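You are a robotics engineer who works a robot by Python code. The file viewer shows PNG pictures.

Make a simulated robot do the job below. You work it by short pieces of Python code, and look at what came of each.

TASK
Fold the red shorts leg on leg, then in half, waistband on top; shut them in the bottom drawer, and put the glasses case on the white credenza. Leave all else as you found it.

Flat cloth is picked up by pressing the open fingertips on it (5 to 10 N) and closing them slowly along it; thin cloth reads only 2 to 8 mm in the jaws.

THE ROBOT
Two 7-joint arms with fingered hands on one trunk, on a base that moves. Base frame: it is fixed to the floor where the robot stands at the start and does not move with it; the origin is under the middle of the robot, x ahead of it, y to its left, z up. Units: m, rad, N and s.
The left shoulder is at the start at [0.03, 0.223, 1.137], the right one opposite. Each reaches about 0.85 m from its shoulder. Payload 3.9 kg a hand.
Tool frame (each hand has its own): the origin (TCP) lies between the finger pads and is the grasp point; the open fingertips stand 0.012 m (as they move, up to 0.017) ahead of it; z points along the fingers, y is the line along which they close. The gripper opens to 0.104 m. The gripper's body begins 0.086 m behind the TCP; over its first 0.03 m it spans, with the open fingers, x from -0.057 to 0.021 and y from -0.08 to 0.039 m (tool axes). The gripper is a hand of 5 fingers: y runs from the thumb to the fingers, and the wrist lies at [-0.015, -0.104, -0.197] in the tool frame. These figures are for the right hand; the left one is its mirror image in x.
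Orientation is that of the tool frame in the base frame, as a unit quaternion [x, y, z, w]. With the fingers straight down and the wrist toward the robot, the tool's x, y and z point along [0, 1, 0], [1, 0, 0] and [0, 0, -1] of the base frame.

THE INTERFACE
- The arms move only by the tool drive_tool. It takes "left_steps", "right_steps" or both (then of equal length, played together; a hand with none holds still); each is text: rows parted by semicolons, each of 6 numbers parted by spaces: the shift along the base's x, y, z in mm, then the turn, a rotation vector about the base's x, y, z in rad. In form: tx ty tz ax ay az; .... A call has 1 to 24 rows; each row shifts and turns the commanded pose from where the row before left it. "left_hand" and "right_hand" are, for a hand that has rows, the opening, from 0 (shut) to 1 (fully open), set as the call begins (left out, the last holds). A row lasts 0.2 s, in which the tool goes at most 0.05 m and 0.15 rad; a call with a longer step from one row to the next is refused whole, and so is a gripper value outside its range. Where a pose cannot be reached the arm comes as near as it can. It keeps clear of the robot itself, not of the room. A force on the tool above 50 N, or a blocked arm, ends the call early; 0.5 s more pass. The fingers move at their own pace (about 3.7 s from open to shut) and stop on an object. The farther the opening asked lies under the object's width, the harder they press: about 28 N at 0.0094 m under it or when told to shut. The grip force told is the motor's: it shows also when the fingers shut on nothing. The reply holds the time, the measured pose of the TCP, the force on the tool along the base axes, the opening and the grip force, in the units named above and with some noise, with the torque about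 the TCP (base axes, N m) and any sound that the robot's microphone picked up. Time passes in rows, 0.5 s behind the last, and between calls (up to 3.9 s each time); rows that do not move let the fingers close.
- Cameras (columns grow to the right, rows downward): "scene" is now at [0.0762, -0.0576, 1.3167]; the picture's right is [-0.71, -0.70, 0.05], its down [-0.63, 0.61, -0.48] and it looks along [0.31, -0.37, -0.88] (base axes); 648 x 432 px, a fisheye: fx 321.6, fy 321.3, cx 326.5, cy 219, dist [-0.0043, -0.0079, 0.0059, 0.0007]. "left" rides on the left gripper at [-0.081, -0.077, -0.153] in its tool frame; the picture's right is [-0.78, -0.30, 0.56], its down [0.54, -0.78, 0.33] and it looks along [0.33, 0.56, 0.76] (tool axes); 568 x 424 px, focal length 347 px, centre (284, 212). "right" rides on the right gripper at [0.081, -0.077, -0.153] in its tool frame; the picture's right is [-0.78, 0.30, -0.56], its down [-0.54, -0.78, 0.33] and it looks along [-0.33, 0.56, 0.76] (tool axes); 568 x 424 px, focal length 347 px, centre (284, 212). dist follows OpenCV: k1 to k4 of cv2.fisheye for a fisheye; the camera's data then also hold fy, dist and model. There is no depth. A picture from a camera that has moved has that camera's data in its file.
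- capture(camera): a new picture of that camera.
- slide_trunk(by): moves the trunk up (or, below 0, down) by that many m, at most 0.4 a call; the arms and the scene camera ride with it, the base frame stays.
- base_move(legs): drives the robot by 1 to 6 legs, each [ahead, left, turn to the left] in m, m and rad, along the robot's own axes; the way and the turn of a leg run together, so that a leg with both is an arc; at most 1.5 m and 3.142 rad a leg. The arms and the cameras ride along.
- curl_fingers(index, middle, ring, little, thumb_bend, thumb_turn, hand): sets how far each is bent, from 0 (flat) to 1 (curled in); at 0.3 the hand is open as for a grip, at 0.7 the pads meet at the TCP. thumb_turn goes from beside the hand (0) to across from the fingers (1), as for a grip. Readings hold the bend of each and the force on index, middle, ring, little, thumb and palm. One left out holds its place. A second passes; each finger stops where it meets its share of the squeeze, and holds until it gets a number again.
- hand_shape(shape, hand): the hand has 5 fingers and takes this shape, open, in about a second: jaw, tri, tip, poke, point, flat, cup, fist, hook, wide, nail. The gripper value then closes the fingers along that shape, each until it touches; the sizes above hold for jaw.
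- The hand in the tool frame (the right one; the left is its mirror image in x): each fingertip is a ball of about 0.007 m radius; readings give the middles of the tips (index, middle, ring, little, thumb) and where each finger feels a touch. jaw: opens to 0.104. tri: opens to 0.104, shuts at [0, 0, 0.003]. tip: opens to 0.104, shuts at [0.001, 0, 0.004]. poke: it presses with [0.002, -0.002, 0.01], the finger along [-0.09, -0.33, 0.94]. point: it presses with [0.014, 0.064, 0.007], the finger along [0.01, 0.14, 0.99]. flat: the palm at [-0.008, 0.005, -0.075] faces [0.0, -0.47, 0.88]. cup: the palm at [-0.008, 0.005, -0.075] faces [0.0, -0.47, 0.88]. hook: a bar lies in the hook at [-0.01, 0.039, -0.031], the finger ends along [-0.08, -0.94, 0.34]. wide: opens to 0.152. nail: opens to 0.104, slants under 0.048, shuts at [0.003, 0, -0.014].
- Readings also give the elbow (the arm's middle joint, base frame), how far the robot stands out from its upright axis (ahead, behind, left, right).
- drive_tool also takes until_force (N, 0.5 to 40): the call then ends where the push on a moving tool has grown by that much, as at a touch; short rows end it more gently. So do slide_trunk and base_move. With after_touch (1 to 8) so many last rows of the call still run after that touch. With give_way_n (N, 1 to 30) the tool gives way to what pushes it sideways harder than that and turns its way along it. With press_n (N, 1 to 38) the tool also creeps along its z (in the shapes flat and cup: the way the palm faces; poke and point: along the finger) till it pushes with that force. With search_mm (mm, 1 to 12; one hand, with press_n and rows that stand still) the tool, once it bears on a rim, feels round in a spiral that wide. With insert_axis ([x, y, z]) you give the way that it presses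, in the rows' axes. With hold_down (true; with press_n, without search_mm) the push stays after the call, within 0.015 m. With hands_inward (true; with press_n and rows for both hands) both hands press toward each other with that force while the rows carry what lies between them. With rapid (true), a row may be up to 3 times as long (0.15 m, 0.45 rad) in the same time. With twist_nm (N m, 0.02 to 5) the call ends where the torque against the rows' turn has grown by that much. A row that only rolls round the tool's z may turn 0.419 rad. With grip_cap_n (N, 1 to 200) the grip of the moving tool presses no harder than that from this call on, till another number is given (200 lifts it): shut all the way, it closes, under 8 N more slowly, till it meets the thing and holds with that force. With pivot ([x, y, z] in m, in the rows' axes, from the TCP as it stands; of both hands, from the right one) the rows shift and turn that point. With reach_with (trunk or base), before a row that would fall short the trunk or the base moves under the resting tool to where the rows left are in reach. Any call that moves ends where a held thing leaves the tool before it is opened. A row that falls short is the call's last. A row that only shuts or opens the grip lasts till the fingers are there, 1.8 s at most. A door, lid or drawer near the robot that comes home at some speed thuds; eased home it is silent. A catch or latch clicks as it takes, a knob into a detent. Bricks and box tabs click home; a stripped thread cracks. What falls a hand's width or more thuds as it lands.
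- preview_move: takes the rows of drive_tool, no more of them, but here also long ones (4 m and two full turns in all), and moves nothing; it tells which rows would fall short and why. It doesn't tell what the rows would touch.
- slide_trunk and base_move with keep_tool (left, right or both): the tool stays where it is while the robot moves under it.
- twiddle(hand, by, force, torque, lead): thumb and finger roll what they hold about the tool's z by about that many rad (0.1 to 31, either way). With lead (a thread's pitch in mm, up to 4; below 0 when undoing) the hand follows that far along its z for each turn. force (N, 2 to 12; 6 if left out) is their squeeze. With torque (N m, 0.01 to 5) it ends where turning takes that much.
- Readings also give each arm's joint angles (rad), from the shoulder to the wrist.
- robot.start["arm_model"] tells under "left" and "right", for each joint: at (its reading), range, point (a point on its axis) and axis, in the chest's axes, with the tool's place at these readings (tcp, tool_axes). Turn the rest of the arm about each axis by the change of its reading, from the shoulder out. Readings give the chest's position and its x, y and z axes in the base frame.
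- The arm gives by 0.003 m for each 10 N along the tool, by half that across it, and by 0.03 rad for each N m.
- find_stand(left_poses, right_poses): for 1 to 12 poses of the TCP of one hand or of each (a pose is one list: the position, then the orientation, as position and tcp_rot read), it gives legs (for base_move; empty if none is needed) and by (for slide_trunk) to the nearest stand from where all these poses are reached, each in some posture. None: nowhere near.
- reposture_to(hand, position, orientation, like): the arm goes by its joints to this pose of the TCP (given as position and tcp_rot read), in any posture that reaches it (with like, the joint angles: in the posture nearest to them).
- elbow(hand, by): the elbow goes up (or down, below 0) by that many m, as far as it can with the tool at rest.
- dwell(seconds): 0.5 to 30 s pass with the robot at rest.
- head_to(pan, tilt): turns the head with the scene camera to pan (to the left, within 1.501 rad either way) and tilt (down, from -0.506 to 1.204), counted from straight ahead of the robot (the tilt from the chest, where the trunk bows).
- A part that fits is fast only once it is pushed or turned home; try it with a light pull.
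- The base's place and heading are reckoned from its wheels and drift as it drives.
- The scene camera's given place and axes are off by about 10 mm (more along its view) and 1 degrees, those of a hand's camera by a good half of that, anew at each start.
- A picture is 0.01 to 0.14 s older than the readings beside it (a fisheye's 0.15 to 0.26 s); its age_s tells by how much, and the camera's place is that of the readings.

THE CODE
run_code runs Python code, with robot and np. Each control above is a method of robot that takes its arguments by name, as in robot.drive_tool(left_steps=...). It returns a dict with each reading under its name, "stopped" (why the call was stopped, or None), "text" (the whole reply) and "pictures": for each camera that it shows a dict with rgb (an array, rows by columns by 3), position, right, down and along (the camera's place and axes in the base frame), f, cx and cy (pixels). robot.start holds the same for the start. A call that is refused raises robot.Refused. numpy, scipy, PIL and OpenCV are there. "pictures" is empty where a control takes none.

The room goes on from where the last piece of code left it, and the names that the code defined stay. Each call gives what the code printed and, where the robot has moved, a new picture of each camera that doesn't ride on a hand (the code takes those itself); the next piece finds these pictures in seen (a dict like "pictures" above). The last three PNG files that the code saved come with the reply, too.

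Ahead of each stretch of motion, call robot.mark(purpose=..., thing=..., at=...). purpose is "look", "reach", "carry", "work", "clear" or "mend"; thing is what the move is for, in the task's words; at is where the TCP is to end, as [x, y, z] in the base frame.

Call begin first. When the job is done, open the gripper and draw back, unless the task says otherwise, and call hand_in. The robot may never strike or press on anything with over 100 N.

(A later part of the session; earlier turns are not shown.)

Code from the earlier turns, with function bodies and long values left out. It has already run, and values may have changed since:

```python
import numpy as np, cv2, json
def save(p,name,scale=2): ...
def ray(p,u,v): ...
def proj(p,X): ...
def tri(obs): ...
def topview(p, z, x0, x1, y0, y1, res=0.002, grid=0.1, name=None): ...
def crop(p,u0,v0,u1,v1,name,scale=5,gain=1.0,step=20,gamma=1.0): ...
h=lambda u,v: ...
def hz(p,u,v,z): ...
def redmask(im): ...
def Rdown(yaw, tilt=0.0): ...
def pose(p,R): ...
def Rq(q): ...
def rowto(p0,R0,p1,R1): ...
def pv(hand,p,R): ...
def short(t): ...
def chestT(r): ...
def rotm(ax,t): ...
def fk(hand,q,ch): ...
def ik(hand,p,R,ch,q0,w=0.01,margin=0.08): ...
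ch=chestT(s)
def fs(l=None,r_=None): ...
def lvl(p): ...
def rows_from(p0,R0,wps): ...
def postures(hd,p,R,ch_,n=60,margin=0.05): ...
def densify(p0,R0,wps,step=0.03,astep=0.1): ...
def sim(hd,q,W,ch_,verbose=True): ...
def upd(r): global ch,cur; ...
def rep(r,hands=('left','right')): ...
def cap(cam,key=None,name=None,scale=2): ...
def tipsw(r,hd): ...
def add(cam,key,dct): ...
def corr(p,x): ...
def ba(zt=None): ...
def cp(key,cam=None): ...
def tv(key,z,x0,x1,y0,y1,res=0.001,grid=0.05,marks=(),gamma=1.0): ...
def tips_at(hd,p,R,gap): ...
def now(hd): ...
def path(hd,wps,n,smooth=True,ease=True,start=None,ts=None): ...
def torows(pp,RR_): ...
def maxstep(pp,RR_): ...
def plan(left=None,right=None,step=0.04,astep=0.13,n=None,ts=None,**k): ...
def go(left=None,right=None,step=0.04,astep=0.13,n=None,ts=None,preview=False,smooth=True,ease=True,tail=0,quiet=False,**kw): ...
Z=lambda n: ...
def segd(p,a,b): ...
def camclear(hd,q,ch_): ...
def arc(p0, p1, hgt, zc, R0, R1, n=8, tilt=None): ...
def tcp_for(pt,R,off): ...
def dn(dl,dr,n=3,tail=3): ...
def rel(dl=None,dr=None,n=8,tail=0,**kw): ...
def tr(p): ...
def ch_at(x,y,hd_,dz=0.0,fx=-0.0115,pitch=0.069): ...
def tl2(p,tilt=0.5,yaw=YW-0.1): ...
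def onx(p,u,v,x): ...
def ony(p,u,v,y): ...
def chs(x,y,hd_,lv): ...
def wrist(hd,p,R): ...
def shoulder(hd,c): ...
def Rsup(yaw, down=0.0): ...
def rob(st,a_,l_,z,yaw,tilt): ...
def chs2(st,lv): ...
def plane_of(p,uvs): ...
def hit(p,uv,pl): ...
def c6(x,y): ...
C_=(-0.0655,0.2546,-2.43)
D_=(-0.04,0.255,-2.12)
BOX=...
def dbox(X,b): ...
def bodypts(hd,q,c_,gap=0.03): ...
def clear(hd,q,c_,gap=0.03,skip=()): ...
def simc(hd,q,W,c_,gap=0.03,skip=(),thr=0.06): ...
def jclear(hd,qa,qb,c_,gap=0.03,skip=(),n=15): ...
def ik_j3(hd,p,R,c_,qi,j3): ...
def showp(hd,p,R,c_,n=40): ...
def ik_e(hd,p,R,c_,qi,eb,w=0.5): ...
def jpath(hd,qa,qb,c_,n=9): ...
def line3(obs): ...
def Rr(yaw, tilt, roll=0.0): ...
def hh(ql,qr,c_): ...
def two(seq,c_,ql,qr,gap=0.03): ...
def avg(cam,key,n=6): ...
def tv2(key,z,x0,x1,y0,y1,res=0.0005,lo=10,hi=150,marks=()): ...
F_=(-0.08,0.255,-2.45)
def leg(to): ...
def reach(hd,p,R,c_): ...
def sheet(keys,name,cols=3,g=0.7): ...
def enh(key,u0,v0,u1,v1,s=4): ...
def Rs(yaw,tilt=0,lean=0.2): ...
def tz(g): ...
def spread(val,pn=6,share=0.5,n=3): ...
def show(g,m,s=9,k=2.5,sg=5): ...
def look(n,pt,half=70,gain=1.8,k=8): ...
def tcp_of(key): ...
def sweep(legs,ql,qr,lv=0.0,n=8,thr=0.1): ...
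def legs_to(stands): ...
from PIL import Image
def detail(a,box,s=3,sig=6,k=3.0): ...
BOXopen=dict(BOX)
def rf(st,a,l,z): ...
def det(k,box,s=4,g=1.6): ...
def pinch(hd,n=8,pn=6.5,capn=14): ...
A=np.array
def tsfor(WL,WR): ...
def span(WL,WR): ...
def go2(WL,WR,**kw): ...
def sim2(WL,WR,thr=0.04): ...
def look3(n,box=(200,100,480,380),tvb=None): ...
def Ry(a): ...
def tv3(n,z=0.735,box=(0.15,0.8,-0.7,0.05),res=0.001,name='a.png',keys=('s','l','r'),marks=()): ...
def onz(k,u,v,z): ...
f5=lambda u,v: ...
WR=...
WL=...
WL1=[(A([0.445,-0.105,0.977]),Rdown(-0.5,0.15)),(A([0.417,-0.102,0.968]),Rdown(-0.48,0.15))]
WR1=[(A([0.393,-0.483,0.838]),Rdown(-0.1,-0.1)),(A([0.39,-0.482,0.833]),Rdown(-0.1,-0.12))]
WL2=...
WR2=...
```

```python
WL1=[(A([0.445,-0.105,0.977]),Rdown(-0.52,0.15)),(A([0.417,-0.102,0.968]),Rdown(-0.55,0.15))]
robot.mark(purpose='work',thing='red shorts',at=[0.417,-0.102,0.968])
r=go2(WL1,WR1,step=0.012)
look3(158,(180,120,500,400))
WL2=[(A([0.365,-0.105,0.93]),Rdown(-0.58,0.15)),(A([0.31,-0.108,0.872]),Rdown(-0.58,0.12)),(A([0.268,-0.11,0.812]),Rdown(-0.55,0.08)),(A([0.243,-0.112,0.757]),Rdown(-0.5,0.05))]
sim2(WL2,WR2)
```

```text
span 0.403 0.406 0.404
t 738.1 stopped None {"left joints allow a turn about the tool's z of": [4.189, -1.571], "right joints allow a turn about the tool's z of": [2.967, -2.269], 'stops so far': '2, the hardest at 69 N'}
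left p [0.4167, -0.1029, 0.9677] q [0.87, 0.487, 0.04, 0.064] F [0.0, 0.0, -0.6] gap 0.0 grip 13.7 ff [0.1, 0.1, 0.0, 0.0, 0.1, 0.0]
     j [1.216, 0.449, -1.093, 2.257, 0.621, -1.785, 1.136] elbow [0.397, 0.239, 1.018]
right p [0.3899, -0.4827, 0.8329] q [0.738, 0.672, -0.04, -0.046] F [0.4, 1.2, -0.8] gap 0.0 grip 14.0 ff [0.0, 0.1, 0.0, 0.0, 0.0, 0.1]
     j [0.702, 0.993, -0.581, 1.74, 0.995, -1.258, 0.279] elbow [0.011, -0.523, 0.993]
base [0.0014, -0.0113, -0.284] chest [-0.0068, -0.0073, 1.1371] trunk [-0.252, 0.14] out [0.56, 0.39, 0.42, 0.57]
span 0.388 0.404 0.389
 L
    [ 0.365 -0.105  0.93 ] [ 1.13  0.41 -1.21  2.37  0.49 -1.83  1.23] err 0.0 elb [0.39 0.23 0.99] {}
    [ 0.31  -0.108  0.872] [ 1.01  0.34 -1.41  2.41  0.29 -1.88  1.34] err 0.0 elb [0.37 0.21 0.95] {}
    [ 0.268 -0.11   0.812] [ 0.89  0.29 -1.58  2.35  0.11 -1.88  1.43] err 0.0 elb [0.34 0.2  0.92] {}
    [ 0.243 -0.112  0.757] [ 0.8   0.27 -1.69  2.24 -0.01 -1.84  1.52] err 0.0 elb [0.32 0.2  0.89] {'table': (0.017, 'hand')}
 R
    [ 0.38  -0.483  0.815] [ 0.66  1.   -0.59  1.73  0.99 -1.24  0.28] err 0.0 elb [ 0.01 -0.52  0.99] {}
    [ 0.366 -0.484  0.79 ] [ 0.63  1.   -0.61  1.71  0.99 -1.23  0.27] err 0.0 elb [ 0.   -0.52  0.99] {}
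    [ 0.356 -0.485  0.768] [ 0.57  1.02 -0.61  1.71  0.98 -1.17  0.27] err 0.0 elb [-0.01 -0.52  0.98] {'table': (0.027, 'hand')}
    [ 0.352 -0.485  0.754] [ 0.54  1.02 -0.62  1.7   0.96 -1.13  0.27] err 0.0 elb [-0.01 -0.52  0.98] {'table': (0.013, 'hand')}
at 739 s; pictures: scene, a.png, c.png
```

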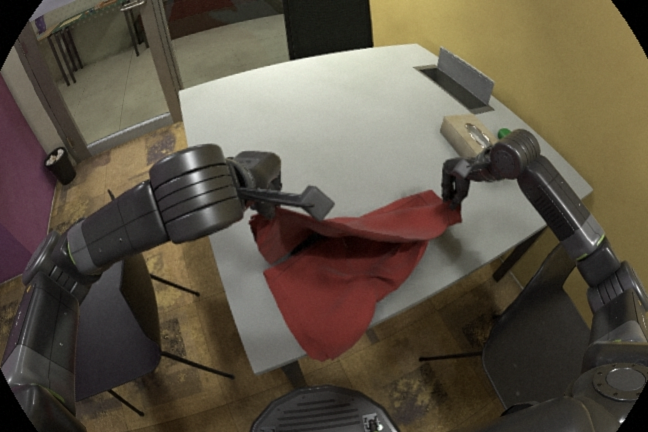

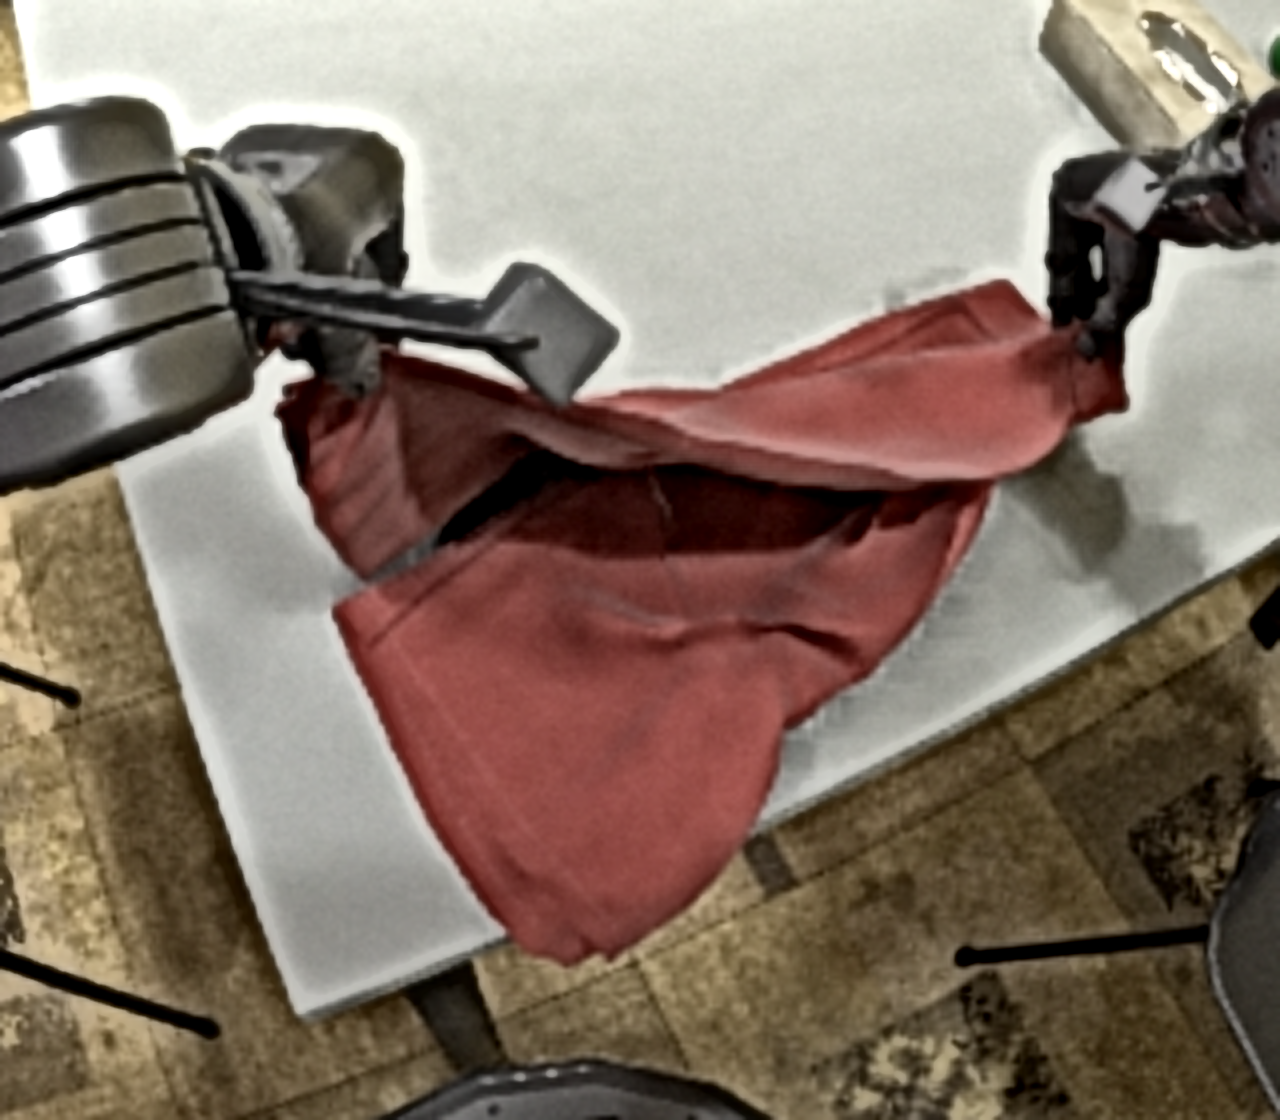

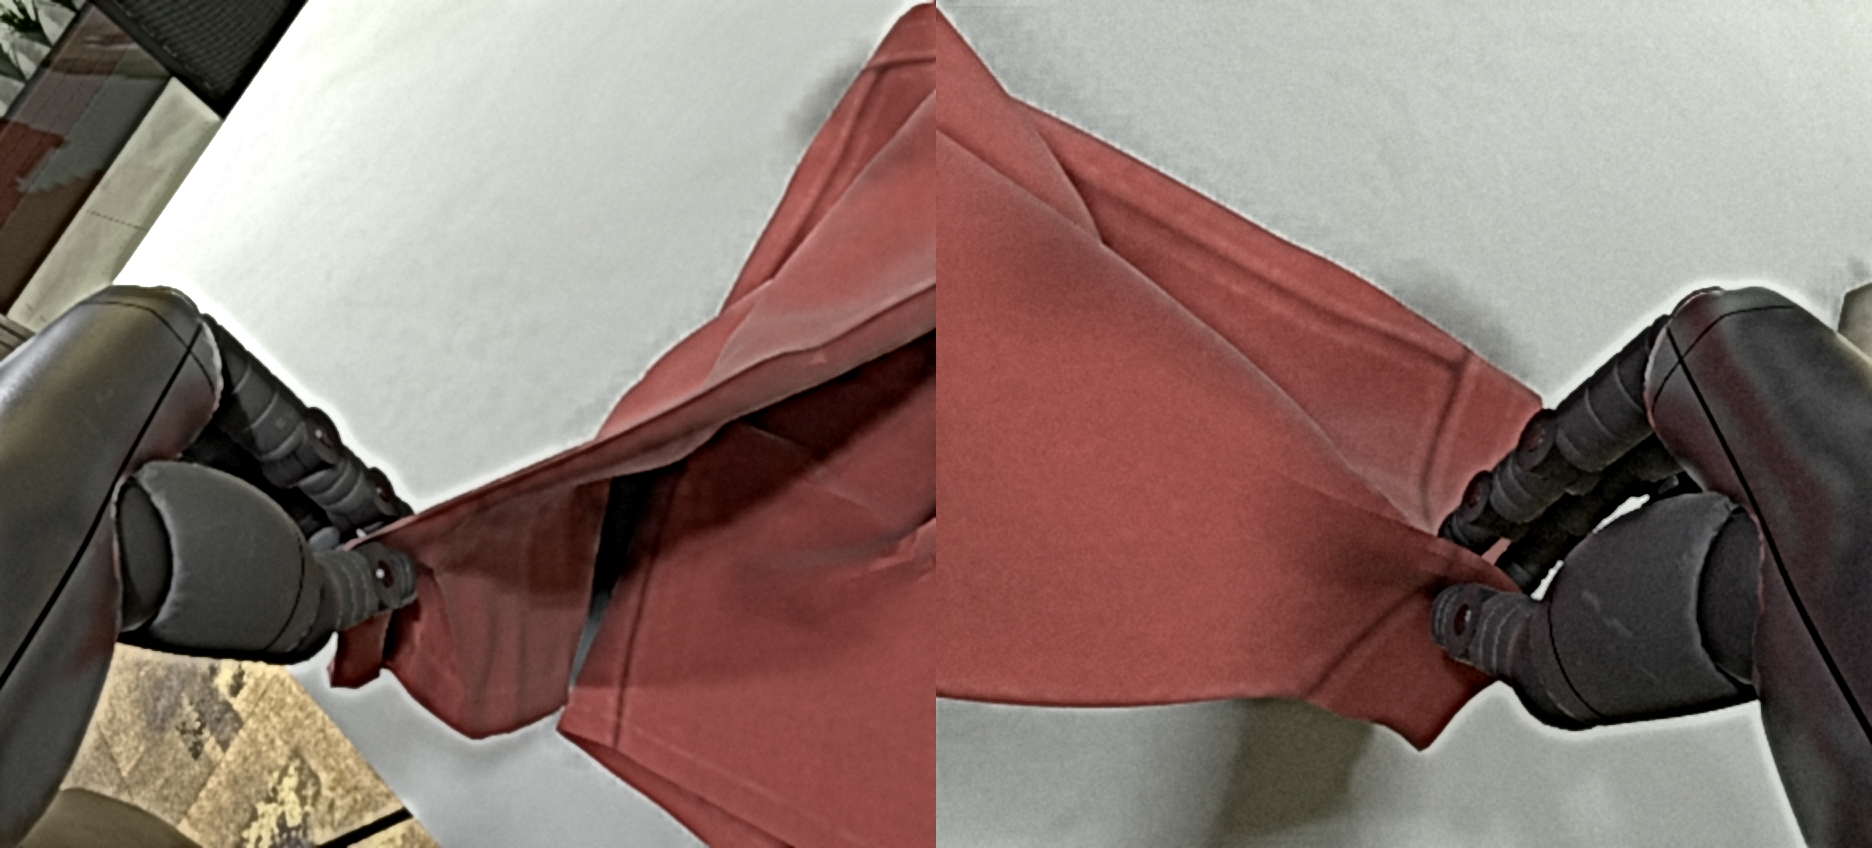

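```python
WL2=[(A([0.365,-0.102,0.932]),Rdown(-0.56,0.15)),(A([0.31,-0.104,0.875]),Rdown(-0.55,0.12)),(A([0.268,-0.106,0.815]),Rdown(-0.5,0.08)),(A([0.243,-0.108,0.760]),Rdown(-0.45,0.05))]
robot.mark(purpose='work',thing='red shorts',at=[0.243,-0.108,0.760])
r=go2(WL2,WR2,step=0.017)
look3(159,(200,140,500,410))
```

```text
span 0.392 0.404 0.392
t 743.2 stopped None {"left joints allow a turn about the tool's z of": [1.745, -0.175], "right joints allow a turn about the tool's z of": [2.967, -2.269], 'stops so far': '2, the hardest at 69 N'}
left p [0.2424, -0.1069, 0.761] q [0.847, 0.531, 0.011, 0.021] F [0.1, 0.3, 0.2] gap 0.0 grip 14.0 ff [0.0, 0.0, 0.0, 0.0, 0.0, 0.1]
     j [0.801, 0.267, -1.691, 2.265, -0.003, -1.887, 1.562] elbow [0.316, 0.202, 0.893]
right p [0.3518, -0.4849, 0.7548] q [0.739, 0.667, -0.067, -0.072] F [0.5, 1.2, 0.0] gap 0.0 grip 14.0 ff [0.0, 0.1, 0.0, 0.0, 0.0, 0.1]
     j [0.545, 1.012, -0.616, 1.714, 0.949, -1.143, 0.281] elbow [-0.014, -0.519, 0.978]
base [0.0014, -0.0113, -0.284] chest [-0.0077, -0.0074, 1.1362] trunk [-0.252, 0.14] out [0.53, 0.39, 0.36, 0.57]
at 743 s; pictures: scene, a.png, c.png
```

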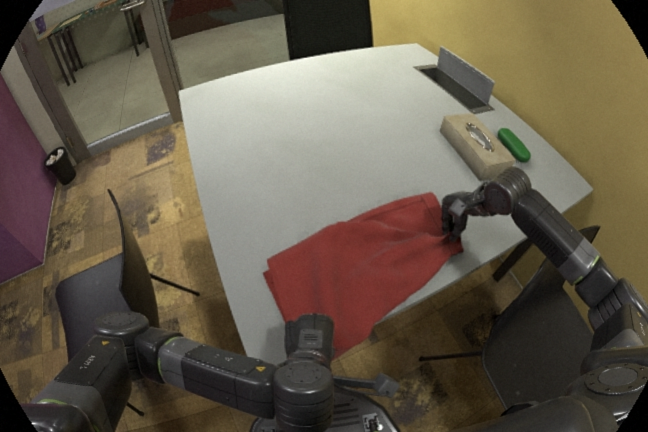

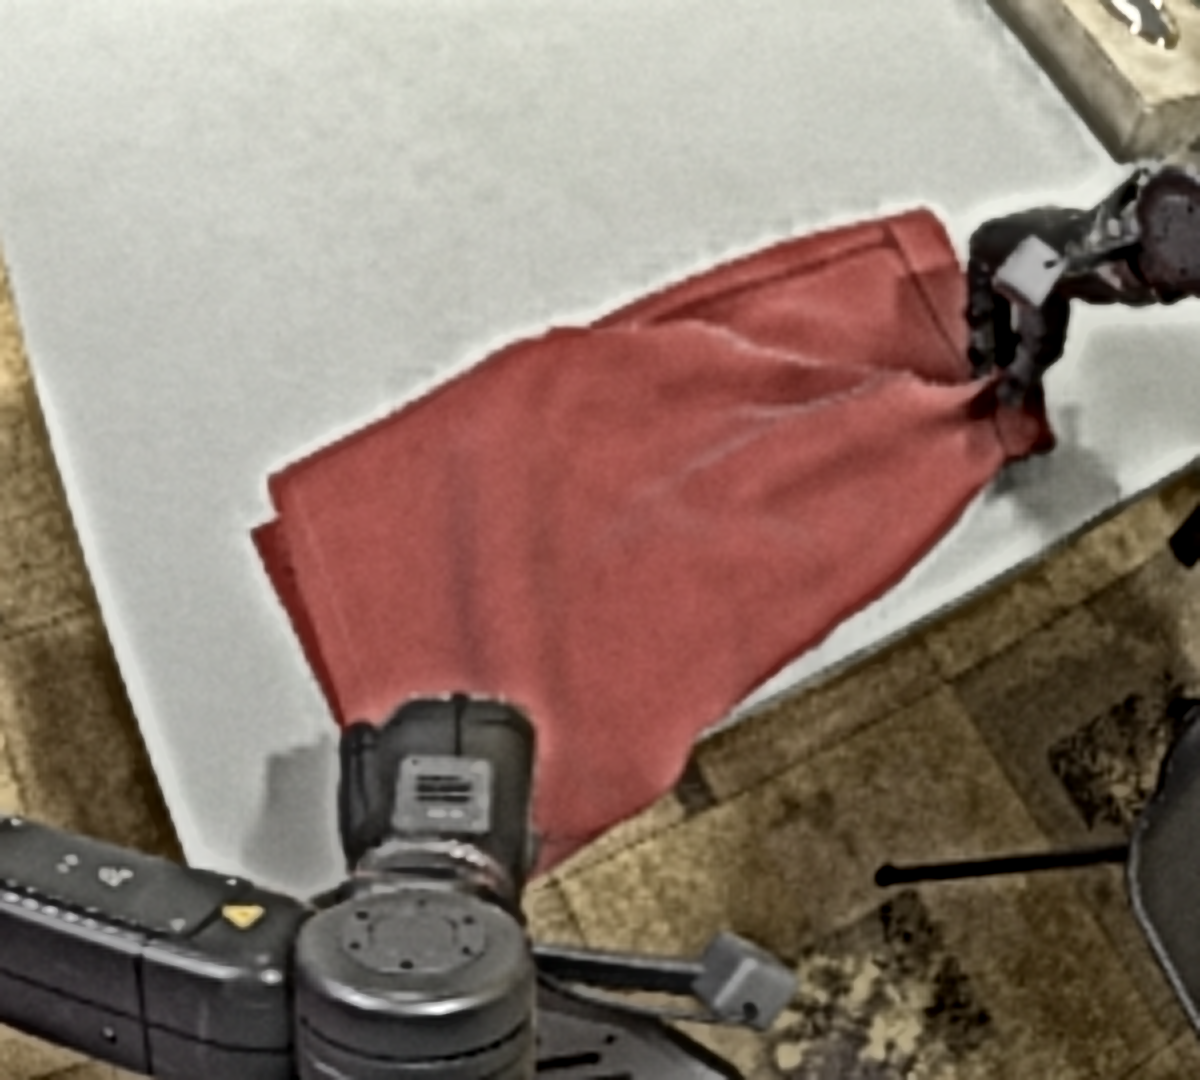

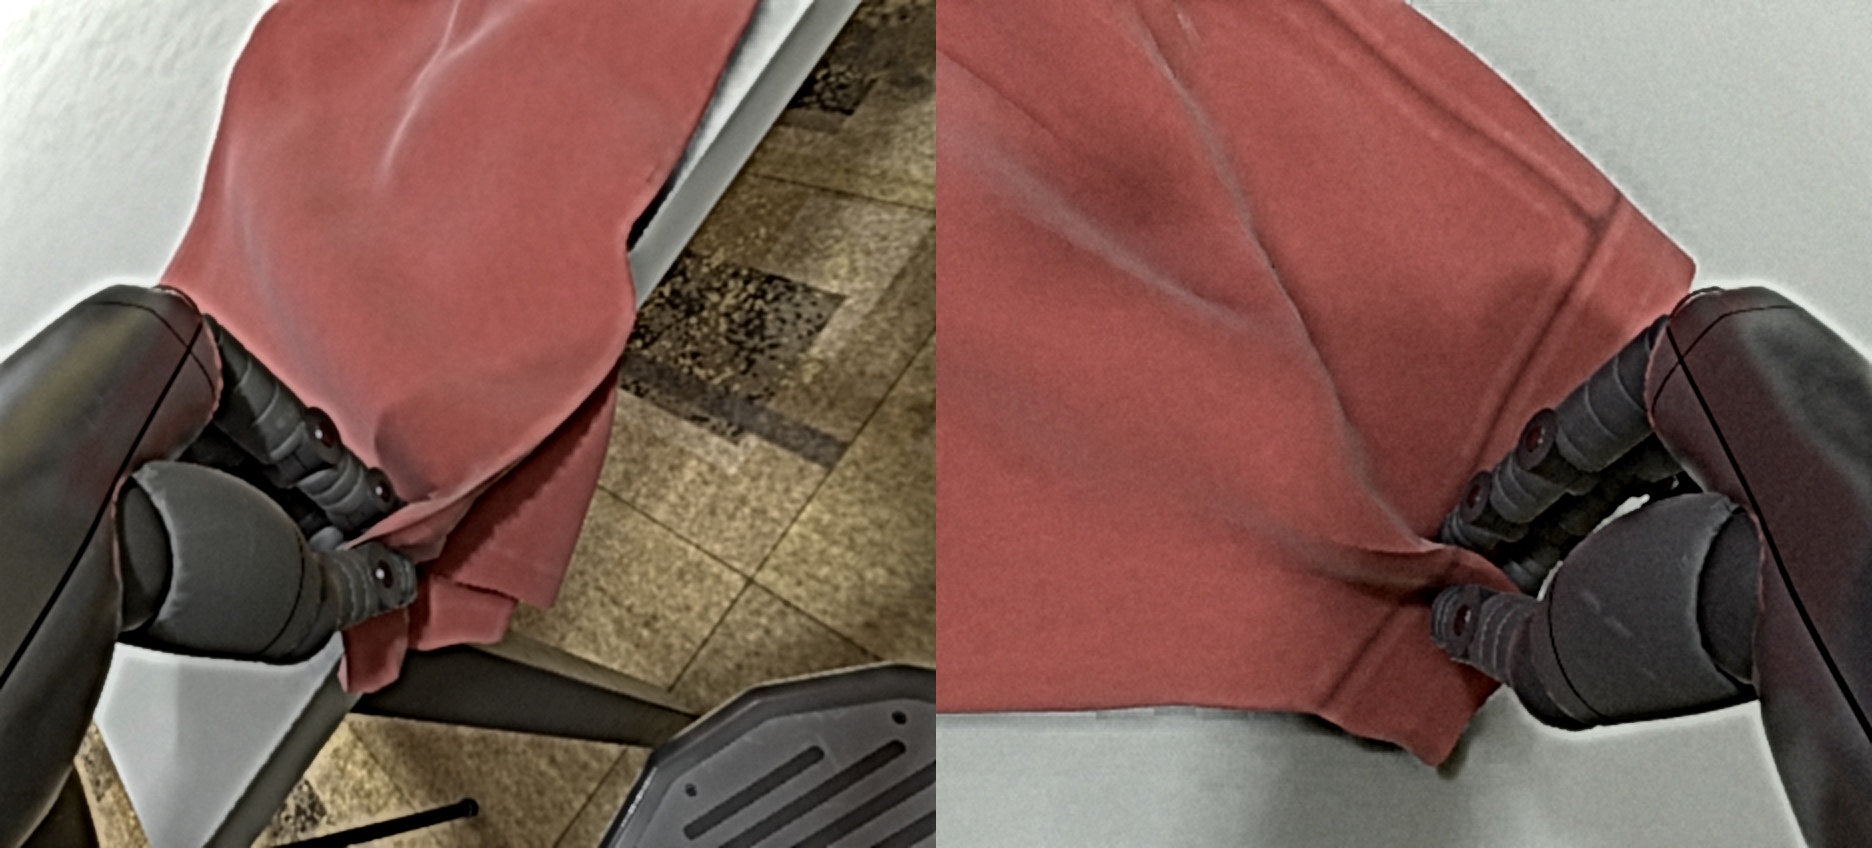

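```python
robot.mark(purpose='work',thing='red shorts',at=[0.224,-0.104,0.752])
r=go(left=[(A([0.224,-0.104,0.752]),Rdown(-0.47,0.03))],step=0.006)
robot.mark(purpose='clear',thing='red shorts',at=[0.23,-0.09,0.80])
r=rel(dl=[0,2,10],dr=[0,-1,10],n=6,left_hand=0.3,right_hand=0.3)
WL=[(A([0.228,-0.09,0.80]),Rdown(-0.55,0.03)),(A([0.26,0.03,0.87]),Rdown(-0.8,0.1))]
WR=[(A([0.35,-0.49,0.81]),Rdown(-0.1,-0.15)),(A([0.30,-0.55,0.88]),Rdown(-0.1,0.0))]
sim2(WL,WR)
```

```text
t 744.7 stopped None {"left joints allow a turn about the tool's z of": [1.92, -0.175], 'stops so far': '2, the hardest at 69 N'}
left p [0.224, -0.1042, 0.7516] q [0.852, 0.524, 0.008, 0.015] F [0.3, 0.2, 0.0] gap 0.0 grip 13.8 ff [0.1, 0.0, 0.0, 0.1, 0.0, 0.0]
     j [0.766, 0.255, -1.728, 2.265, -0.037, -1.895, 1.569] elbow [0.307, 0.201, 0.885]
base [0.0014, -0.0113, -0.284] chest [-0.0076, -0.0073, 1.1362] trunk [-0.252, 0.14] out [0.53, 0.39, 0.35, 0.57]
t 746.9 stopped None {"left joints allow a turn about the tool's z of": [1.745, -0.349], "right joints allow a turn about the tool's z of": [1.396, -2.793], 'stops so far': '2, the hardest at 69 N'}
left p [0.2245, -0.1027, 0.7615] q [0.851, 0.525, 0.008, 0.015] F [0.0, 0.5, 0.0] gap 0.0325 grip 0.0 ff [0.0, 0.0, 0.1, 0.0, 0.0, 0.0]
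     j [0.771, 0.251, -1.71, 2.292, -0.023, -1.923, 1.557] elbow [0.308, 0.199, 0.886]
right p [0.3516, -0.4859, 0.7644] q [0.739, 0.666, -0.068, -0.071] F [0.3, 1.1, -0.6] gap 0.0322 grip 0.1 ff [0.1, 0.1, 0.0, 0.0, 0.1, 0.0]
     j [0.557, 1.023, -0.607, 1.728, 0.962, -1.164, 0.283] elbow [-0.015, -0.521, 0.982]
base [0.0014, -0.0113, -0.284] chest [-0.0077, -0.0074, 1.1362] trunk [-0.252, 0.14] out [0.54, 0.39, 0.35, 0.58]
span 0.404 0.581 0.581
 L
    [ 0.228 -0.09   0.8  ] [ 0.83  0.28 -1.65  2.41  0.07 -1.96  1.48] err 0.0 elb [0.32 0.2  0.9 ] {}
    [0.26 0.03 0.87] [ 1.4   0.9  -1.65  2.48  0.88 -1.19  1.12] err 0.09 elb [0.37 0.37 1.08] {}
 R
    [ 0.35 -0.49  0.81] [ 0.57  1.1  -0.55  1.8   1.03 -1.18  0.29] err 0.0 elb [-0.03 -0.53  1.  ] {}
    [ 0.3  -0.55  0.88] [ 0.36  1.56 -0.46  1.9   1.37 -0.77  0.22] err 0.0 elb [-0.1  -0.55  1.13] {}
at 747 s; pictures: scene
```

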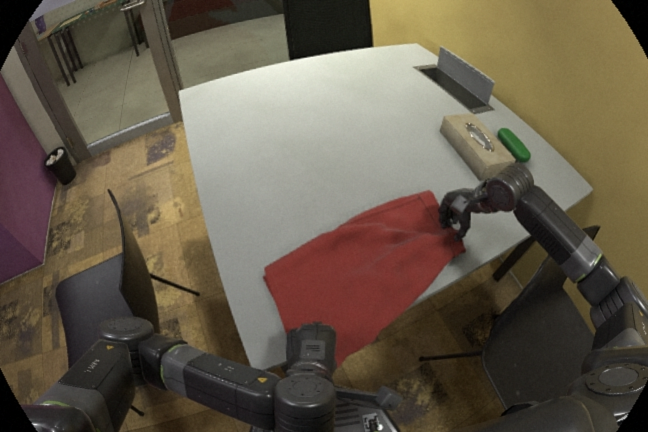

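```python
qpark=A([-1.066,0.307,0.131,2.066,0.176,-0.195,0.155])
o=fk('right',qpark,ch); print(type(o),len(o)); 
for x in o: print(np.round(x,3) if not isinstance(x,(list,tuple)) else [np.round(y,3) for y in x])
print(BOX); print(BOXopen); print(C_,D_,F_)
print(ch)
```

```text
<class 'tuple'> 3
[ 0.025 -0.332  0.607]
[[ 0.277  0.956  0.1  ]
 [ 0.961 -0.275 -0.03 ]
 [-0.001  0.104 -0.995]]
[[-0.012 -0.163  1.134]
 [-0.032 -0.23   1.134]
 [-0.122 -0.234  1.095]
 [-0.324 -0.25   0.985]
 [-0.26  -0.272  0.913]
 [-0.099 -0.312  0.792]
 [-0.062 -0.323  0.752]]
{'table': ((0.24, -1.17, 0.695), (1.4, 0.015, 0.73)), 'tleg': ((0.3, -0.07, 0), (0.335, -0.02, 0.7)), 'cab': ((-0.95, -0.463, 0.0), (-0.388, -0.041, 0.657)), 'h1': ((-0.39, -0.338, 0.56), (-0.345, -0.167, 0.58)), 'h2': ((-0.39, -0.338, 0.394), (-0.345, -0.167, 0.41)), 'seat': ((-0.31, -0.97, 0.42), (0.14, -0.53, 0.48)), 'back': ((0.08, -0.97, 0.45), (0.2, -0.54, 0.81)), 'cred': ((-0.9, 0.03, 0), (-0.45, 1.7, 0.72)), 'cleg': ((-0.258, -0.58, 0.25), (-0.215, -0.546, 0.42)), 'kettle': ((-0.78, 0.08, 0.72), (-0.555, 0.34, 0.98)), 'h3': ((-0.39, -0.338, 0.16), (-0.345, -0.167, 0.18)), 'backL': ((0.38, 0.12, 0.45), (0.88, 0.32, 0.81)), 'tissue': ((0.43, -0.83, 0.73), (0.7, -0.7, 0.8))}
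{'table': ((0.24, -1.17, 0.695), (1.4, 0.015, 0.73)), 'tleg': ((0.3, -0.07, 0), (0.335, -0.02, 0.7)), 'cab': ((-0.95, -0.463, 0.295), (-0.389, -0.041, 0.657)), 'h1': ((-0.39, -0.338, 0.56), (-0.345, -0.167, 0.58)), 'h2': ((-0.39, -0.338, 0.394), (-0.345, -0.167, 0.41)), 'dfront': ((-0.024, -0.466, 0.04), (-0.006, -0.046, 0.3)), 'dinner': ((-0.037, -0.44, 0.04), (-0.024, -0.075, 0.2)), 'dnear': ((-0.39, -0.089, 0.04), (-0.024, -0.075, 0.245)), 'dfar': ((-0.39, -0.435, 0.04), (-0.024, -0.418, 0.245)), 'seat': ((-0.31, -0.97, 0.42), (0.14, -0.53, 0.48)), 'back': ((0.08, -0.97, 0.45), (0.2, -0.54, 0.81)), 'cred': ((-0.9, 0.03, 0), (-0.45, 1.7, 0.72)), 'cleg': ((-0.258, -0.58, 0.25), (-0.215, -0.546, 0.42)), 'dback': ((-0.47, -0.43, 0.04), (-0.452, -0.08, 0.245)), 'kettle': ((-0.78, 0.08, 0.72), (-0.555, 0.34, 0.98))}
(-0.0655, 0.2546, -2.43) (-0.04, 0.255, -2.12) (-0.08, 0.255, -2.45)
(array([-0.0077, -0.0074,  1.1362]), array([[ 0.9571,  0.2816,  0.0686],
       [-0.2807,  0.9595, -0.0219],
       [-0.072 ,  0.0017,  0.9974]]))
at 747 s; pictures: none, as the robot has not moved
```

```python
WL=[(A([0.232,-0.095,0.80]),Rdown(-0.5,0.03)),(A([0.30,-0.06,0.85]),Rdown(-0.55,0.15)),(A([0.38,-0.02,0.87]),Rdown(-0.6,0.3)),(A([0.42,0.02,0.87]),Rdown(-0.6,0.35))]
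WR=[(A([0.345,-0.485,0.81]),Rdown(-0.1,-0.15)),(A([0.22,-0.45,0.81]),Rdown(-0.2,-0.05)),(A([0.11,-0.40,0.74]),Rdown(-0.28,0.05)),(A([0.04,-0.35,0.63]),Rdown(-0.284,0.1))]
ql,qr=sim2(WL,WR)
print(jclear('right',qr,qpark,ch))
legs=legs_to([(0,0.07,-0.95),(0.01,0.15,-1.45),(-0.015,0.245,-2.05),C_]); print(legs)
print(sweep(legs,ql,qpark))
print(sweep(legs,ql,qr))
```

```text
span 0.393 0.582 0.582
 L
    [ 0.232 -0.095  0.8  ] [ 0.96  0.24 -1.73  2.38  0.18 -1.98  1.66] err 0.0 elb [0.35 0.18 0.93] {}
    [ 0.3  -0.06  0.85] [ 1.33  0.43 -1.81  2.48  0.35 -1.78  1.74] err 0.014 elb [0.4  0.23 1.03] {}
    [ 0.38 -0.02  0.87] [ 1.44  0.82 -1.87  2.48  0.19 -1.34  1.59] err 0.02 elb [0.38 0.35 1.08] {}
    [0.42 0.02 0.87] [ 1.35  1.08 -1.79  2.48  0.09 -1.12  1.49] err 0.011 elb [0.33 0.42 1.08] {}
 R
    [ 0.345 -0.485  0.81 ] [ 0.55  1.11 -0.55  1.83  1.02 -1.18  0.31] err 0.0 elb [-0.03 -0.53  1.  ] {}
    [ 0.22 -0.45  0.81] [ 0.2   1.72 -0.73  2.31  0.64 -0.65  1.1 ] err 0.0 elb [-0.11 -0.55  1.17] {}
    [ 0.11 -0.4   0.74] [ 0.17  1.71 -1.35  2.44 -0.54 -0.82  1.98] err 0.0 elb [-0.12 -0.54  1.16] {}
    [ 0.04 -0.35  0.63] [-0.03  1.34 -1.53  2.14 -0.97 -1.07  2.17] err 0.0 elb [-0.13 -0.53  1.04] {}
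{'table': (0.113, 'hand'), 'tleg': (0.212, 'hand'), 'cab': (0.245, 'fore'), 'h1': (0.279, 'fore'), 'h2': (0.382, 'hand'), 'seat': (0.214, 'hand'), 'back': (0.154, 'hand'), 'cred': (0.346, 'upper'), 'cleg': (0.353, 'hand'), 'kettle': (0.343, 'upper'), 'h3': (0.541, 'hand'), 'backL': (0.406, 'hand'), 'tissue': (0.484, 'hand')}
[[-0.04908342539693184, 0.06672608653993889, -0.6659999999999999], [-0.07168392691285767, 0.0387109924728355, -0.5], [-0.09037200660576634, -0.04216262342373043, -0.5999999999999999], [0.023942623515139812, -0.04583872463393011, -0.38000000000000034]]
[-0.   -0.   -0.37] L [ 0.42 -0.01  0.87] {} R [-0.01 -0.33  0.61] {}
[-0.    0.01 -0.45] L [ 0.41 -0.03  0.87] {} R [-0.03 -0.31  0.61] {}
[-0.01  0.02 -0.53] L [ 0.41 -0.06  0.87] {} R [-0.06 -0.3   0.61] {}
[-0.01  0.03 -0.62] L [ 0.4  -0.08  0.87] {} R [-0.09 -0.28  0.61] {}
[-0.01  0.04 -0.7 ] L [ 0.39 -0.1   0.87] {} R [-0.11 -0.27  0.61] {}
[-0.    0.05 -0.78] L [ 0.38 -0.12  0.87] {} R [-0.14 -0.24  0.61] {}
[-0.    0.06 -0.87] L [ 0.36 -0.15  0.87] {} R [-0.16 -0.22  0.61] {'kettle': (0.093, 'upper')}
[-0.    0.07 -0.95] L [ 0.35 -0.17  0.87] {} R [-0.18 -0.2   0.61] {'kettle': (0.09, 'upper')}
[-0.    0.08 -1.01] L [ 0.33 -0.18  0.87] {} R [-0.2  -0.18  0.61] {'kettle': (0.091, 'upper')}
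[-0.    0.09 -1.08] L [ 0.31 -0.19  0.87] {} R [-0.21 -0.15  0.61] {'kettle': (0.094, 'upper')}
[-0.    0.1  -1.14] L [ 0.3  -0.2   0.87] {} R [-0.23 -0.13  0.61] {'kettle': (0.099, 'upper')}
[-0.    0.11 -1.2 ] L [ 0.28 -0.2   0.87] {} R [-0.24 -0.1   0.61] {'cab': (0.091, 'hand'), 'h1': (0.097, 'hand')}
[ 0.    0.12 -1.26] L [ 0.26 -0.21  0.87] {} R [-0.25 -0.08  0.61] {'cab': (0.083, 'hand'), 'h1': (0.095, 'hand')}
[ 0.    0.13 -1.33] L [ 0.24 -0.22  0.87] {} R [-0.26 -0.05  0.61] {'cab': (0.074, 'hand')}
[ 0.01  0.14 -1.39] L [ 0.22 -0.22  0.87] {} R [-0.27 -0.03  0.61] {'cab': (0.065, 'hand')}
[ 0.01  0.15 -1.45] L [ 0.2  -0.22  0.87] {} R [-0.28  0.    0.61] {'cab': (0.064, 'hand')}
[ 0.    0.16 -1.52] L [ 0.17 -0.23  0.87] {} R [-0.29  0.03  0.61] {'cab': (0.058, 'hand'), 'cred': (0.099, 'hand')}
[-0.    0.17 -1.6 ] L [ 0.13 -0.23  0.87] {} R [-0.31  0.07  0.61] {'cab': (0.076, 'hand'), 'cred': (0.084, 'hand')}
[-0.01  0.18 -1.68] L [ 0.1  -0.22  0.87] {} R [-0.32  0.1   0.61] {'cred': (0.072, 'hand')}
[-0.01  0.2  -1.75] L [ 0.06 -0.22  0.87] {} R [-0.33  0.14  0.61] {'cred': (0.063, 'hand')}
[-0.01  0.21 -1.82] L [ 0.03 -0.21  0.87] {} R [-0.33  0.17  0.61] {'cred': (0.057, 'hand')}
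[-0.01  0.22 -1.9 ] L [-0.   -0.2   0.87] {} R [-0.34  0.21  0.61] {'cred': (0.054, 'hand')}
[-0.02  0.23 -1.98] L [-0.04 -0.19  0.87] {} R [-0.34  0.25  0.61] {'cred': (0.052, 'hand')}
[-0.02  0.25 -2.05] L [-0.07 -0.17  0.87] {} R [-0.34  0.28  0.61] {'cred': (0.053, 'hand')}
[-0.02  0.25 -2.1 ] L [-0.09 -0.17  0.87] {} R [-0.34  0.3   0.61] {'cred': (0.048, 'hand')}
[-0.03  0.25 -2.14] L [-0.12 -0.16  0.87] {} R [-0.34  0.32  0.61] {'cred': (0.044, 'hand')}
[-0.03  0.25 -2.19] L [-0.15 -0.16  0.87] {} R [-0.35  0.33  0.61] {'cred': (0.041, 'hand')}
[-0.04  0.25 -2.24] L [-0.17 -0.15  0.87] {} R [-0.35  0.35  0.61] {'cred': (0.039, 'hand')}
[-0.05  0.25 -2.29] L [-0.2  -0.14  0.87] {} R [-0.35  0.36  0.61] {'cred': (0.038, 'hand')}
[-0.05  0.25 -2.33] L [-0.22 -0.14  0.87] {} R [-0.35  0.38  0.61] {'cred': (0.038, 'hand')}
[-0.06  0.25 -2.38] L [-0.24 -0.12  0.87] {} R [-0.35  0.39  0.61] {'cred': (0.038, 'hand')}
[-0.07  0.25 -2.43] L [-0.27 -0.11  0.87] {} R [-0.35  0.41  0.61] {'cred': (0.039, 'hand')}
(array([-0.0567,  0.2622,  1.1397]), array([[-0.7555,  0.653 , -0.0522],
       [-0.6515, -0.7573, -0.045 ],
       [-0.0689,  0.    ,  0.9976]]))
[-0.   -0.   -0.37] L [ 0.42 -0.01  0.87] {} R [ 0.01 -0.34  0.63] {}
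[-0.    0.01 -0.45] L [ 0.41 -0.03  0.87] {} R [-0.02 -0.33  0.63] {}
[-0.01  0.02 -0.53] L [ 0.41 -0.06  0.87] {} R [-0.05 -0.32  0.63] {}
[-0.01  0.03 -0.62] L [ 0.4  -0.08  0.87] {} R [-0.08 -0.31  0.63] {}
[-0.01  0.04 -0.7 ] L [ 0.39 -0.1   0.87] {} R [-0.11 -0.29  0.63] {}
[-0.    0.05 -0.78] L [ 0.38 -0.12  0.87] {} R [-0.13 -0.27  0.63] {}
[-0.    0.06 -0.87] L [ 0.36 -0.15  0.87] {} R [-0.16 -0.25  0.63] {}
[-0.    0.07 -0.95] L [ 0.35 -0.17  0.87] {} R [-0.18 -0.22  0.63] {}
[-0.    0.08 -1.01] L [ 0.33 -0.18  0.87] {} R [-0.2  -0.2   0.63] {}
[-0.    0.09 -1.08] L [ 0.31 -0.19  0.87] {} R [-0.22 -0.18  0.63] {}
[-0.    0.1  -1.14] L [ 0.3  -0.2   0.87] {} R [-0.23 -0.15  0.63] {}
[-0.    0.11 -1.2 ] L [ 0.28 -0.2   0.87] {} R [-0.25 -0.13  0.63] {'cab': (0.098, 'hand')}
[ 0.    0.12 -1.26] L [ 0.26 -0.21  0.87] {} R [-0.26 -0.1   0.63] {'cab': (0.086, 'hand')}
[ 0.    0.13 -1.33] L [ 0.24 -0.22  0.87] {} R [-0.27 -0.07  0.63] {'cab': (0.075, 'hand'), 'kettle': (0.066, 'upper')}
[ 0.01  0.14 -1.39] L [ 0.22 -0.22  0.87] {} R [-0.28 -0.05  0.63] {'cab': (0.066, 'hand'), 'kettle': (0.034, 'upper')}
[ 0.01  0.15 -1.45] L [ 0.2  -0.22  0.87] {} R [-0.29 -0.02  0.63] {'cab': (0.056, 'hand'), 'kettle': (0.015, 'upper')}
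[ 0.    0.16 -1.52] L [ 0.17 -0.23  0.87] {} R [-0.31  0.01  0.63] {'cab': (0.041, 'hand'), 'cred': (0.089, 'hand'), 'kettle': (0.009, 'upper')}
[-0.    0.17 -1.6 ] L [ 0.13 -0.23  0.87] {} R [-0.32  0.05  0.63] {'cab': (0.056, 'hand'), 'cred': (0.07, 'hand'), 'kettle': (0.004, 'fore')}
[-0.01  0.18 -1.68] L [ 0.1  -0.22  0.87] {} R [-0.33  0.09  0.63] {'cab': (0.089, 'hand'), 'cred': (0.057, 'hand'), 'kettle': (0.002, 'fore')}
[-0.01  0.2  -1.75] L [ 0.06 -0.22  0.87] {} R [-0.34  0.12  0.63] {'cred': (0.047, 'hand'), 'kettle': (0.002, 'fore')}
[-0.01  0.21 -1.82] L [ 0.03 -0.21  0.87] {} R [-0.35  0.16  0.63] {'cred': (0.04, 'hand'), 'kettle': (0.005, 'fore')}
[-0.01  0.22 -1.9 ] L [-0.   -0.2   0.87] {} R [-0.36  0.2   0.63] {'cred': (0.035, 'hand'), 'kettle': (0.017, 'fore')}
[-0.02  0.23 -1.98] L [-0.04 -0.19  0.87] {} R [-0.36  0.24  0.63] {'cred': (0.032, 'hand'), 'kettle': (0.053, 'fore')}
[-0.02  0.25 -2.05] L [-0.07 -0.17  0.87] {} R [-0.36  0.27  0.63] {'cred': (0.033, 'hand'), 'kettle': (0.098, 'fore')}
[-0.02  0.25 -2.1 ] L [-0.09 -0.17  0.87] {} R [-0.36  0.29  0.63] {'cred': (0.028, 'hand')}
[-0.03  0.25 -2.14] L [-0.12 -0.16  0.87] {} R [-0.37  0.31  0.63] {'cred': (0.023, 'hand')}
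[-0.03  0.25 -2.19] L [-0.15 -0.16  0.87] {} R [-0.37  0.32  0.63] {'cred': (0.02, 'hand')}
[-0.04  0.25 -2.24] L [-0.17 -0.15  0.87] {} R [-0.37  0.34  0.63] {'cred': (0.017, 'hand')}
[-0.05  0.25 -2.29] L [-0.2  -0.14  0.87] {} R [-0.37  0.36  0.63] {'cred': (0.016, 'hand')}
[-0.05  0.25 -2.33] L [-0.22 -0.14  0.87] {} R [-0.37  0.37  0.63] {'cred': (0.015, 'hand')}
[-0.06  0.25 -2.38] L [-0.24 -0.12  0.87] {} R [-0.37  0.39  0.63] {'cred': (0.015, 'hand')}
[-0.07  0.25 -2.43] L [-0.27 -0.11  0.87] {} R [-0.37  0.41  0.63] {'cred': (0.017, 'hand')}
(array([-0.0567,  0.2622,  1.1397]), array([[-0.7555,  0.653 , -0.0522],
       [-0.6515, -0.7573, -0.045 ],
       [-0.0689,  0.    ,  0.9976]]))
at 747 s; pictures: none, as the robot has not moved
```

```python
WL=[(A([0.232,-0.097,0.795]),Rdown(-0.52,0.03)),(A([0.31,-0.09,0.845]),Rdown(-0.58,0.12)),(A([0.40,-0.05,0.86]),Rdown(-0.62,0.2))]
WR=[(A([0.345,-0.483,0.805]),Rdown(-0.1,-0.15)),(A([0.28,-0.46,0.82]),Rdown(-0.15,-0.1)),(A([0.19,-0.43,0.80]),Rdown(-0.2,-0.05))]
ql,qr=sim2(WL,WR)
print(jclear('right',qr,qpark,ch))
print(go(left=WL,right=WR,preview=True,step=0.03) is None)
```

```text
span 0.372 0.438 0.438
 L
    [ 0.232 -0.097  0.795] [ 0.83  0.26 -1.64  2.37  0.07 -1.96  1.49] err 0.0 elb [0.32 0.2  0.9 ] {'table': (0.039, 'hand')}
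    [ 0.31  -0.09   0.845] [ 0.98  0.43 -1.48  2.42  0.22 -1.8   1.36] err 0.0 elb [0.36 0.24 0.95] {}
    [ 0.4  -0.05  0.86] [ 1.05  0.75 -1.37  2.38  0.32 -1.42  1.22] err 0.0 elb [0.36 0.34 0.99] {}
 R
    [ 0.345 -0.483  0.805] [ 0.54  1.1  -0.55  1.83  1.01 -1.17  0.32] err 0.0 elb [-0.03 -0.53  1.  ] {}
    [ 0.28 -0.46  0.82] [ 0.29  1.4  -0.49  2.13  0.97 -0.96  0.62] err 0.0 elb [-0.09 -0.55  1.08] {}
    [ 0.19 -0.43  0.8 ] [ 0.21  1.77 -0.86  2.4   0.41 -0.63  1.31] err 0.0 elb [-0.12 -0.54  1.19] {}
{'table': (-0.01, 'hand'), 'tleg': (0.209, 'hand'), 'cab': (0.245, 'fore'), 'h1': (0.279, 'fore'), 'h2': (0.382, 'hand'), 'seat': (0.214, 'hand'), 'back': (0.086, 'hand'), 'cred': (0.346, 'upper'), 'cleg': (0.353, 'hand'), 'kettle': (0.343, 'upper'), 'h3': (0.541, 'hand'), 'backL': (0.414, 'hand'), 'tissue': (0.312, 'hand')}
11 rows: ['every row is in reach']
False
at 748 s; pictures: scene
```

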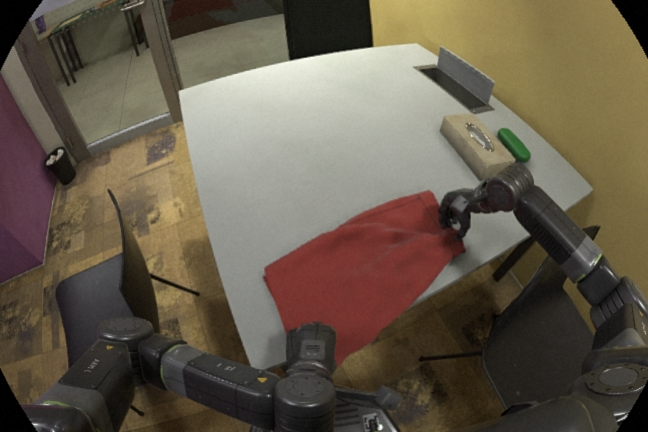

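```python
WR=[(A([0.347,-0.483,0.803]),Rdown(-0.1,-0.15)),(A([0.325,-0.465,0.835]),Rdown(-0.15,-0.1)),(A([0.30,-0.44,0.85]),Rdown(-0.2,-0.05))]
ql,qr=sim2(WL,WR)
c1=sweep(legs_to([(0,0.07,-0.95)]),ql,qr)
print(jclear('right',qr,qpark,c1))
robot.mark(purpose='clear',thing='red shorts',at=[0.40,-0.05,0.86])
r=go2(WL,WR,step=0.03)
look3(160,(200,140,500,410))
ims=[tv2(k+'160',0.738,0.15,0.6,-0.6,0.05,res=0.0007,lo=10,hi=170) for k in 's']
Image.fromarray(np.hstack(ims).astype(np.uint8)).save('b.png')
```

```text
span 0.375 0.404 0.403
 L
    [ 0.232 -0.097  0.795] [ 0.83  0.26 -1.64  2.37  0.07 -1.96  1.49] err 0.0 elb [0.32 0.2  0.9 ] {'table': (0.039, 'hand')}
    [ 0.31  -0.09   0.845] [ 0.98  0.43 -1.48  2.42  0.22 -1.8   1.36] err 0.0 elb [0.36 0.24 0.95] {}
    [ 0.4  -0.05  0.86] [ 1.05  0.75 -1.37  2.38  0.32 -1.42  1.22] err 0.0 elb [0.36 0.34 0.99] {}
 R
    [ 0.347 -0.483  0.803] [ 0.55  1.1  -0.56  1.82  1.01 -1.17  0.32] err 0.0 elb [-0.03 -0.53  1.  ] {}
    [ 0.325 -0.465  0.835] [ 0.47  1.21 -0.5   2.01  0.99 -1.16  0.49] err 0.0 elb [-0.05 -0.54  1.03] {}
    [ 0.3  -0.44  0.85] [ 0.36  1.32 -0.45  2.19  0.91 -1.12  0.71] err 0.0 elb [-0.08 -0.54  1.05] {}
[-0.   -0.   -0.37] L [ 0.39 -0.07  0.86] {} R [ 0.26 -0.45  0.86] {}
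[-0.    0.01 -0.45] L [ 0.38 -0.1   0.86] {} R [ 0.22 -0.46  0.86] {'back': (0.081, 'hand')}
[-0.01  0.02 -0.53] L [ 0.37 -0.12  0.86] {} R [ 0.18 -0.47  0.86] {'back': (0.065, 'hand')}
[-0.01  0.03 -0.62] L [ 0.36 -0.14  0.86] {} R [ 0.13 -0.47  0.86] {'back': (0.062, 'hand')}
[-0.01  0.04 -0.7 ] L [ 0.34 -0.16  0.86] {} R [ 0.09 -0.47  0.86] {'back': (0.061, 'hand')}
[-0.    0.05 -0.78] L [ 0.33 -0.18  0.86] {} R [ 0.05 -0.47  0.86] {'back': (0.064, 'hand')}
[-0.    0.06 -0.87] L [ 0.31 -0.19  0.86] {} R [ 0.01 -0.46  0.86] {'back': (0.086, 'hand')}
[-0.    0.07 -0.95] L [ 0.29 -0.21  0.86] {} R [-0.03 -0.45  0.86] {}
{'table': (0.201, 'hand'), 'tleg': (0.386, 'cam'), 'cab': (0.137, 'hand'), 'h1': (0.135, 'hand'), 'h2': (0.241, 'hand'), 'seat': (0.263, 'hand'), 'back': (0.097, 'hand'), 'cred': (0.161, 'upper'), 'cleg': (0.344, 'hand'), 'kettle': (0.089, 'upper'), 'h3': (0.445, 'hand'), 'backL': (0.53, 'cam'), 'tissue': (0.468, 'hand')}
span 0.375 0.404 0.403
t 750.3 stopped None {"left joints allow a turn about the tool's z of": [4.363, -0.698], "right joints allow a turn about the tool's z of": [2.094, -3.665], 'stops so far': '2, the hardest at 69 N'}
left p [0.3996, -0.0498, 0.8604] q [0.886, 0.454, 0.046, 0.086] F [-0.3, 0.3, -0.2] gap 0.0325 grip 0.1 ff [0.0, 0.0, 0.1, 0.0, 0.1, 0.1]
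     j [1.054, 0.756, -1.374, 2.386, 0.335, -1.415, 1.215] elbow [0.356, 0.339, 0.997]
right p [0.3003, -0.4398, 0.8502] q [0.774, 0.633, -0.015, -0.019] F [0.2, 1.2, -0.6] gap 0.0322 grip 0.1 ff [0.0, 0.0, 0.0, 0.1, 0.1, 0.1]
     j [0.386, 1.319, -0.478, 2.199, 0.906, -1.119, 0.723] elbow [-0.078, -0.546, 1.053]
base [0.0014, -0.0113, -0.284] chest [-0.0075, -0.0066, 1.1362] trunk [-0.252, 0.14] out [0.47, 0.39, 0.5, 0.62]
at 750 s; pictures: scene, a.png, c.png, b.png
```

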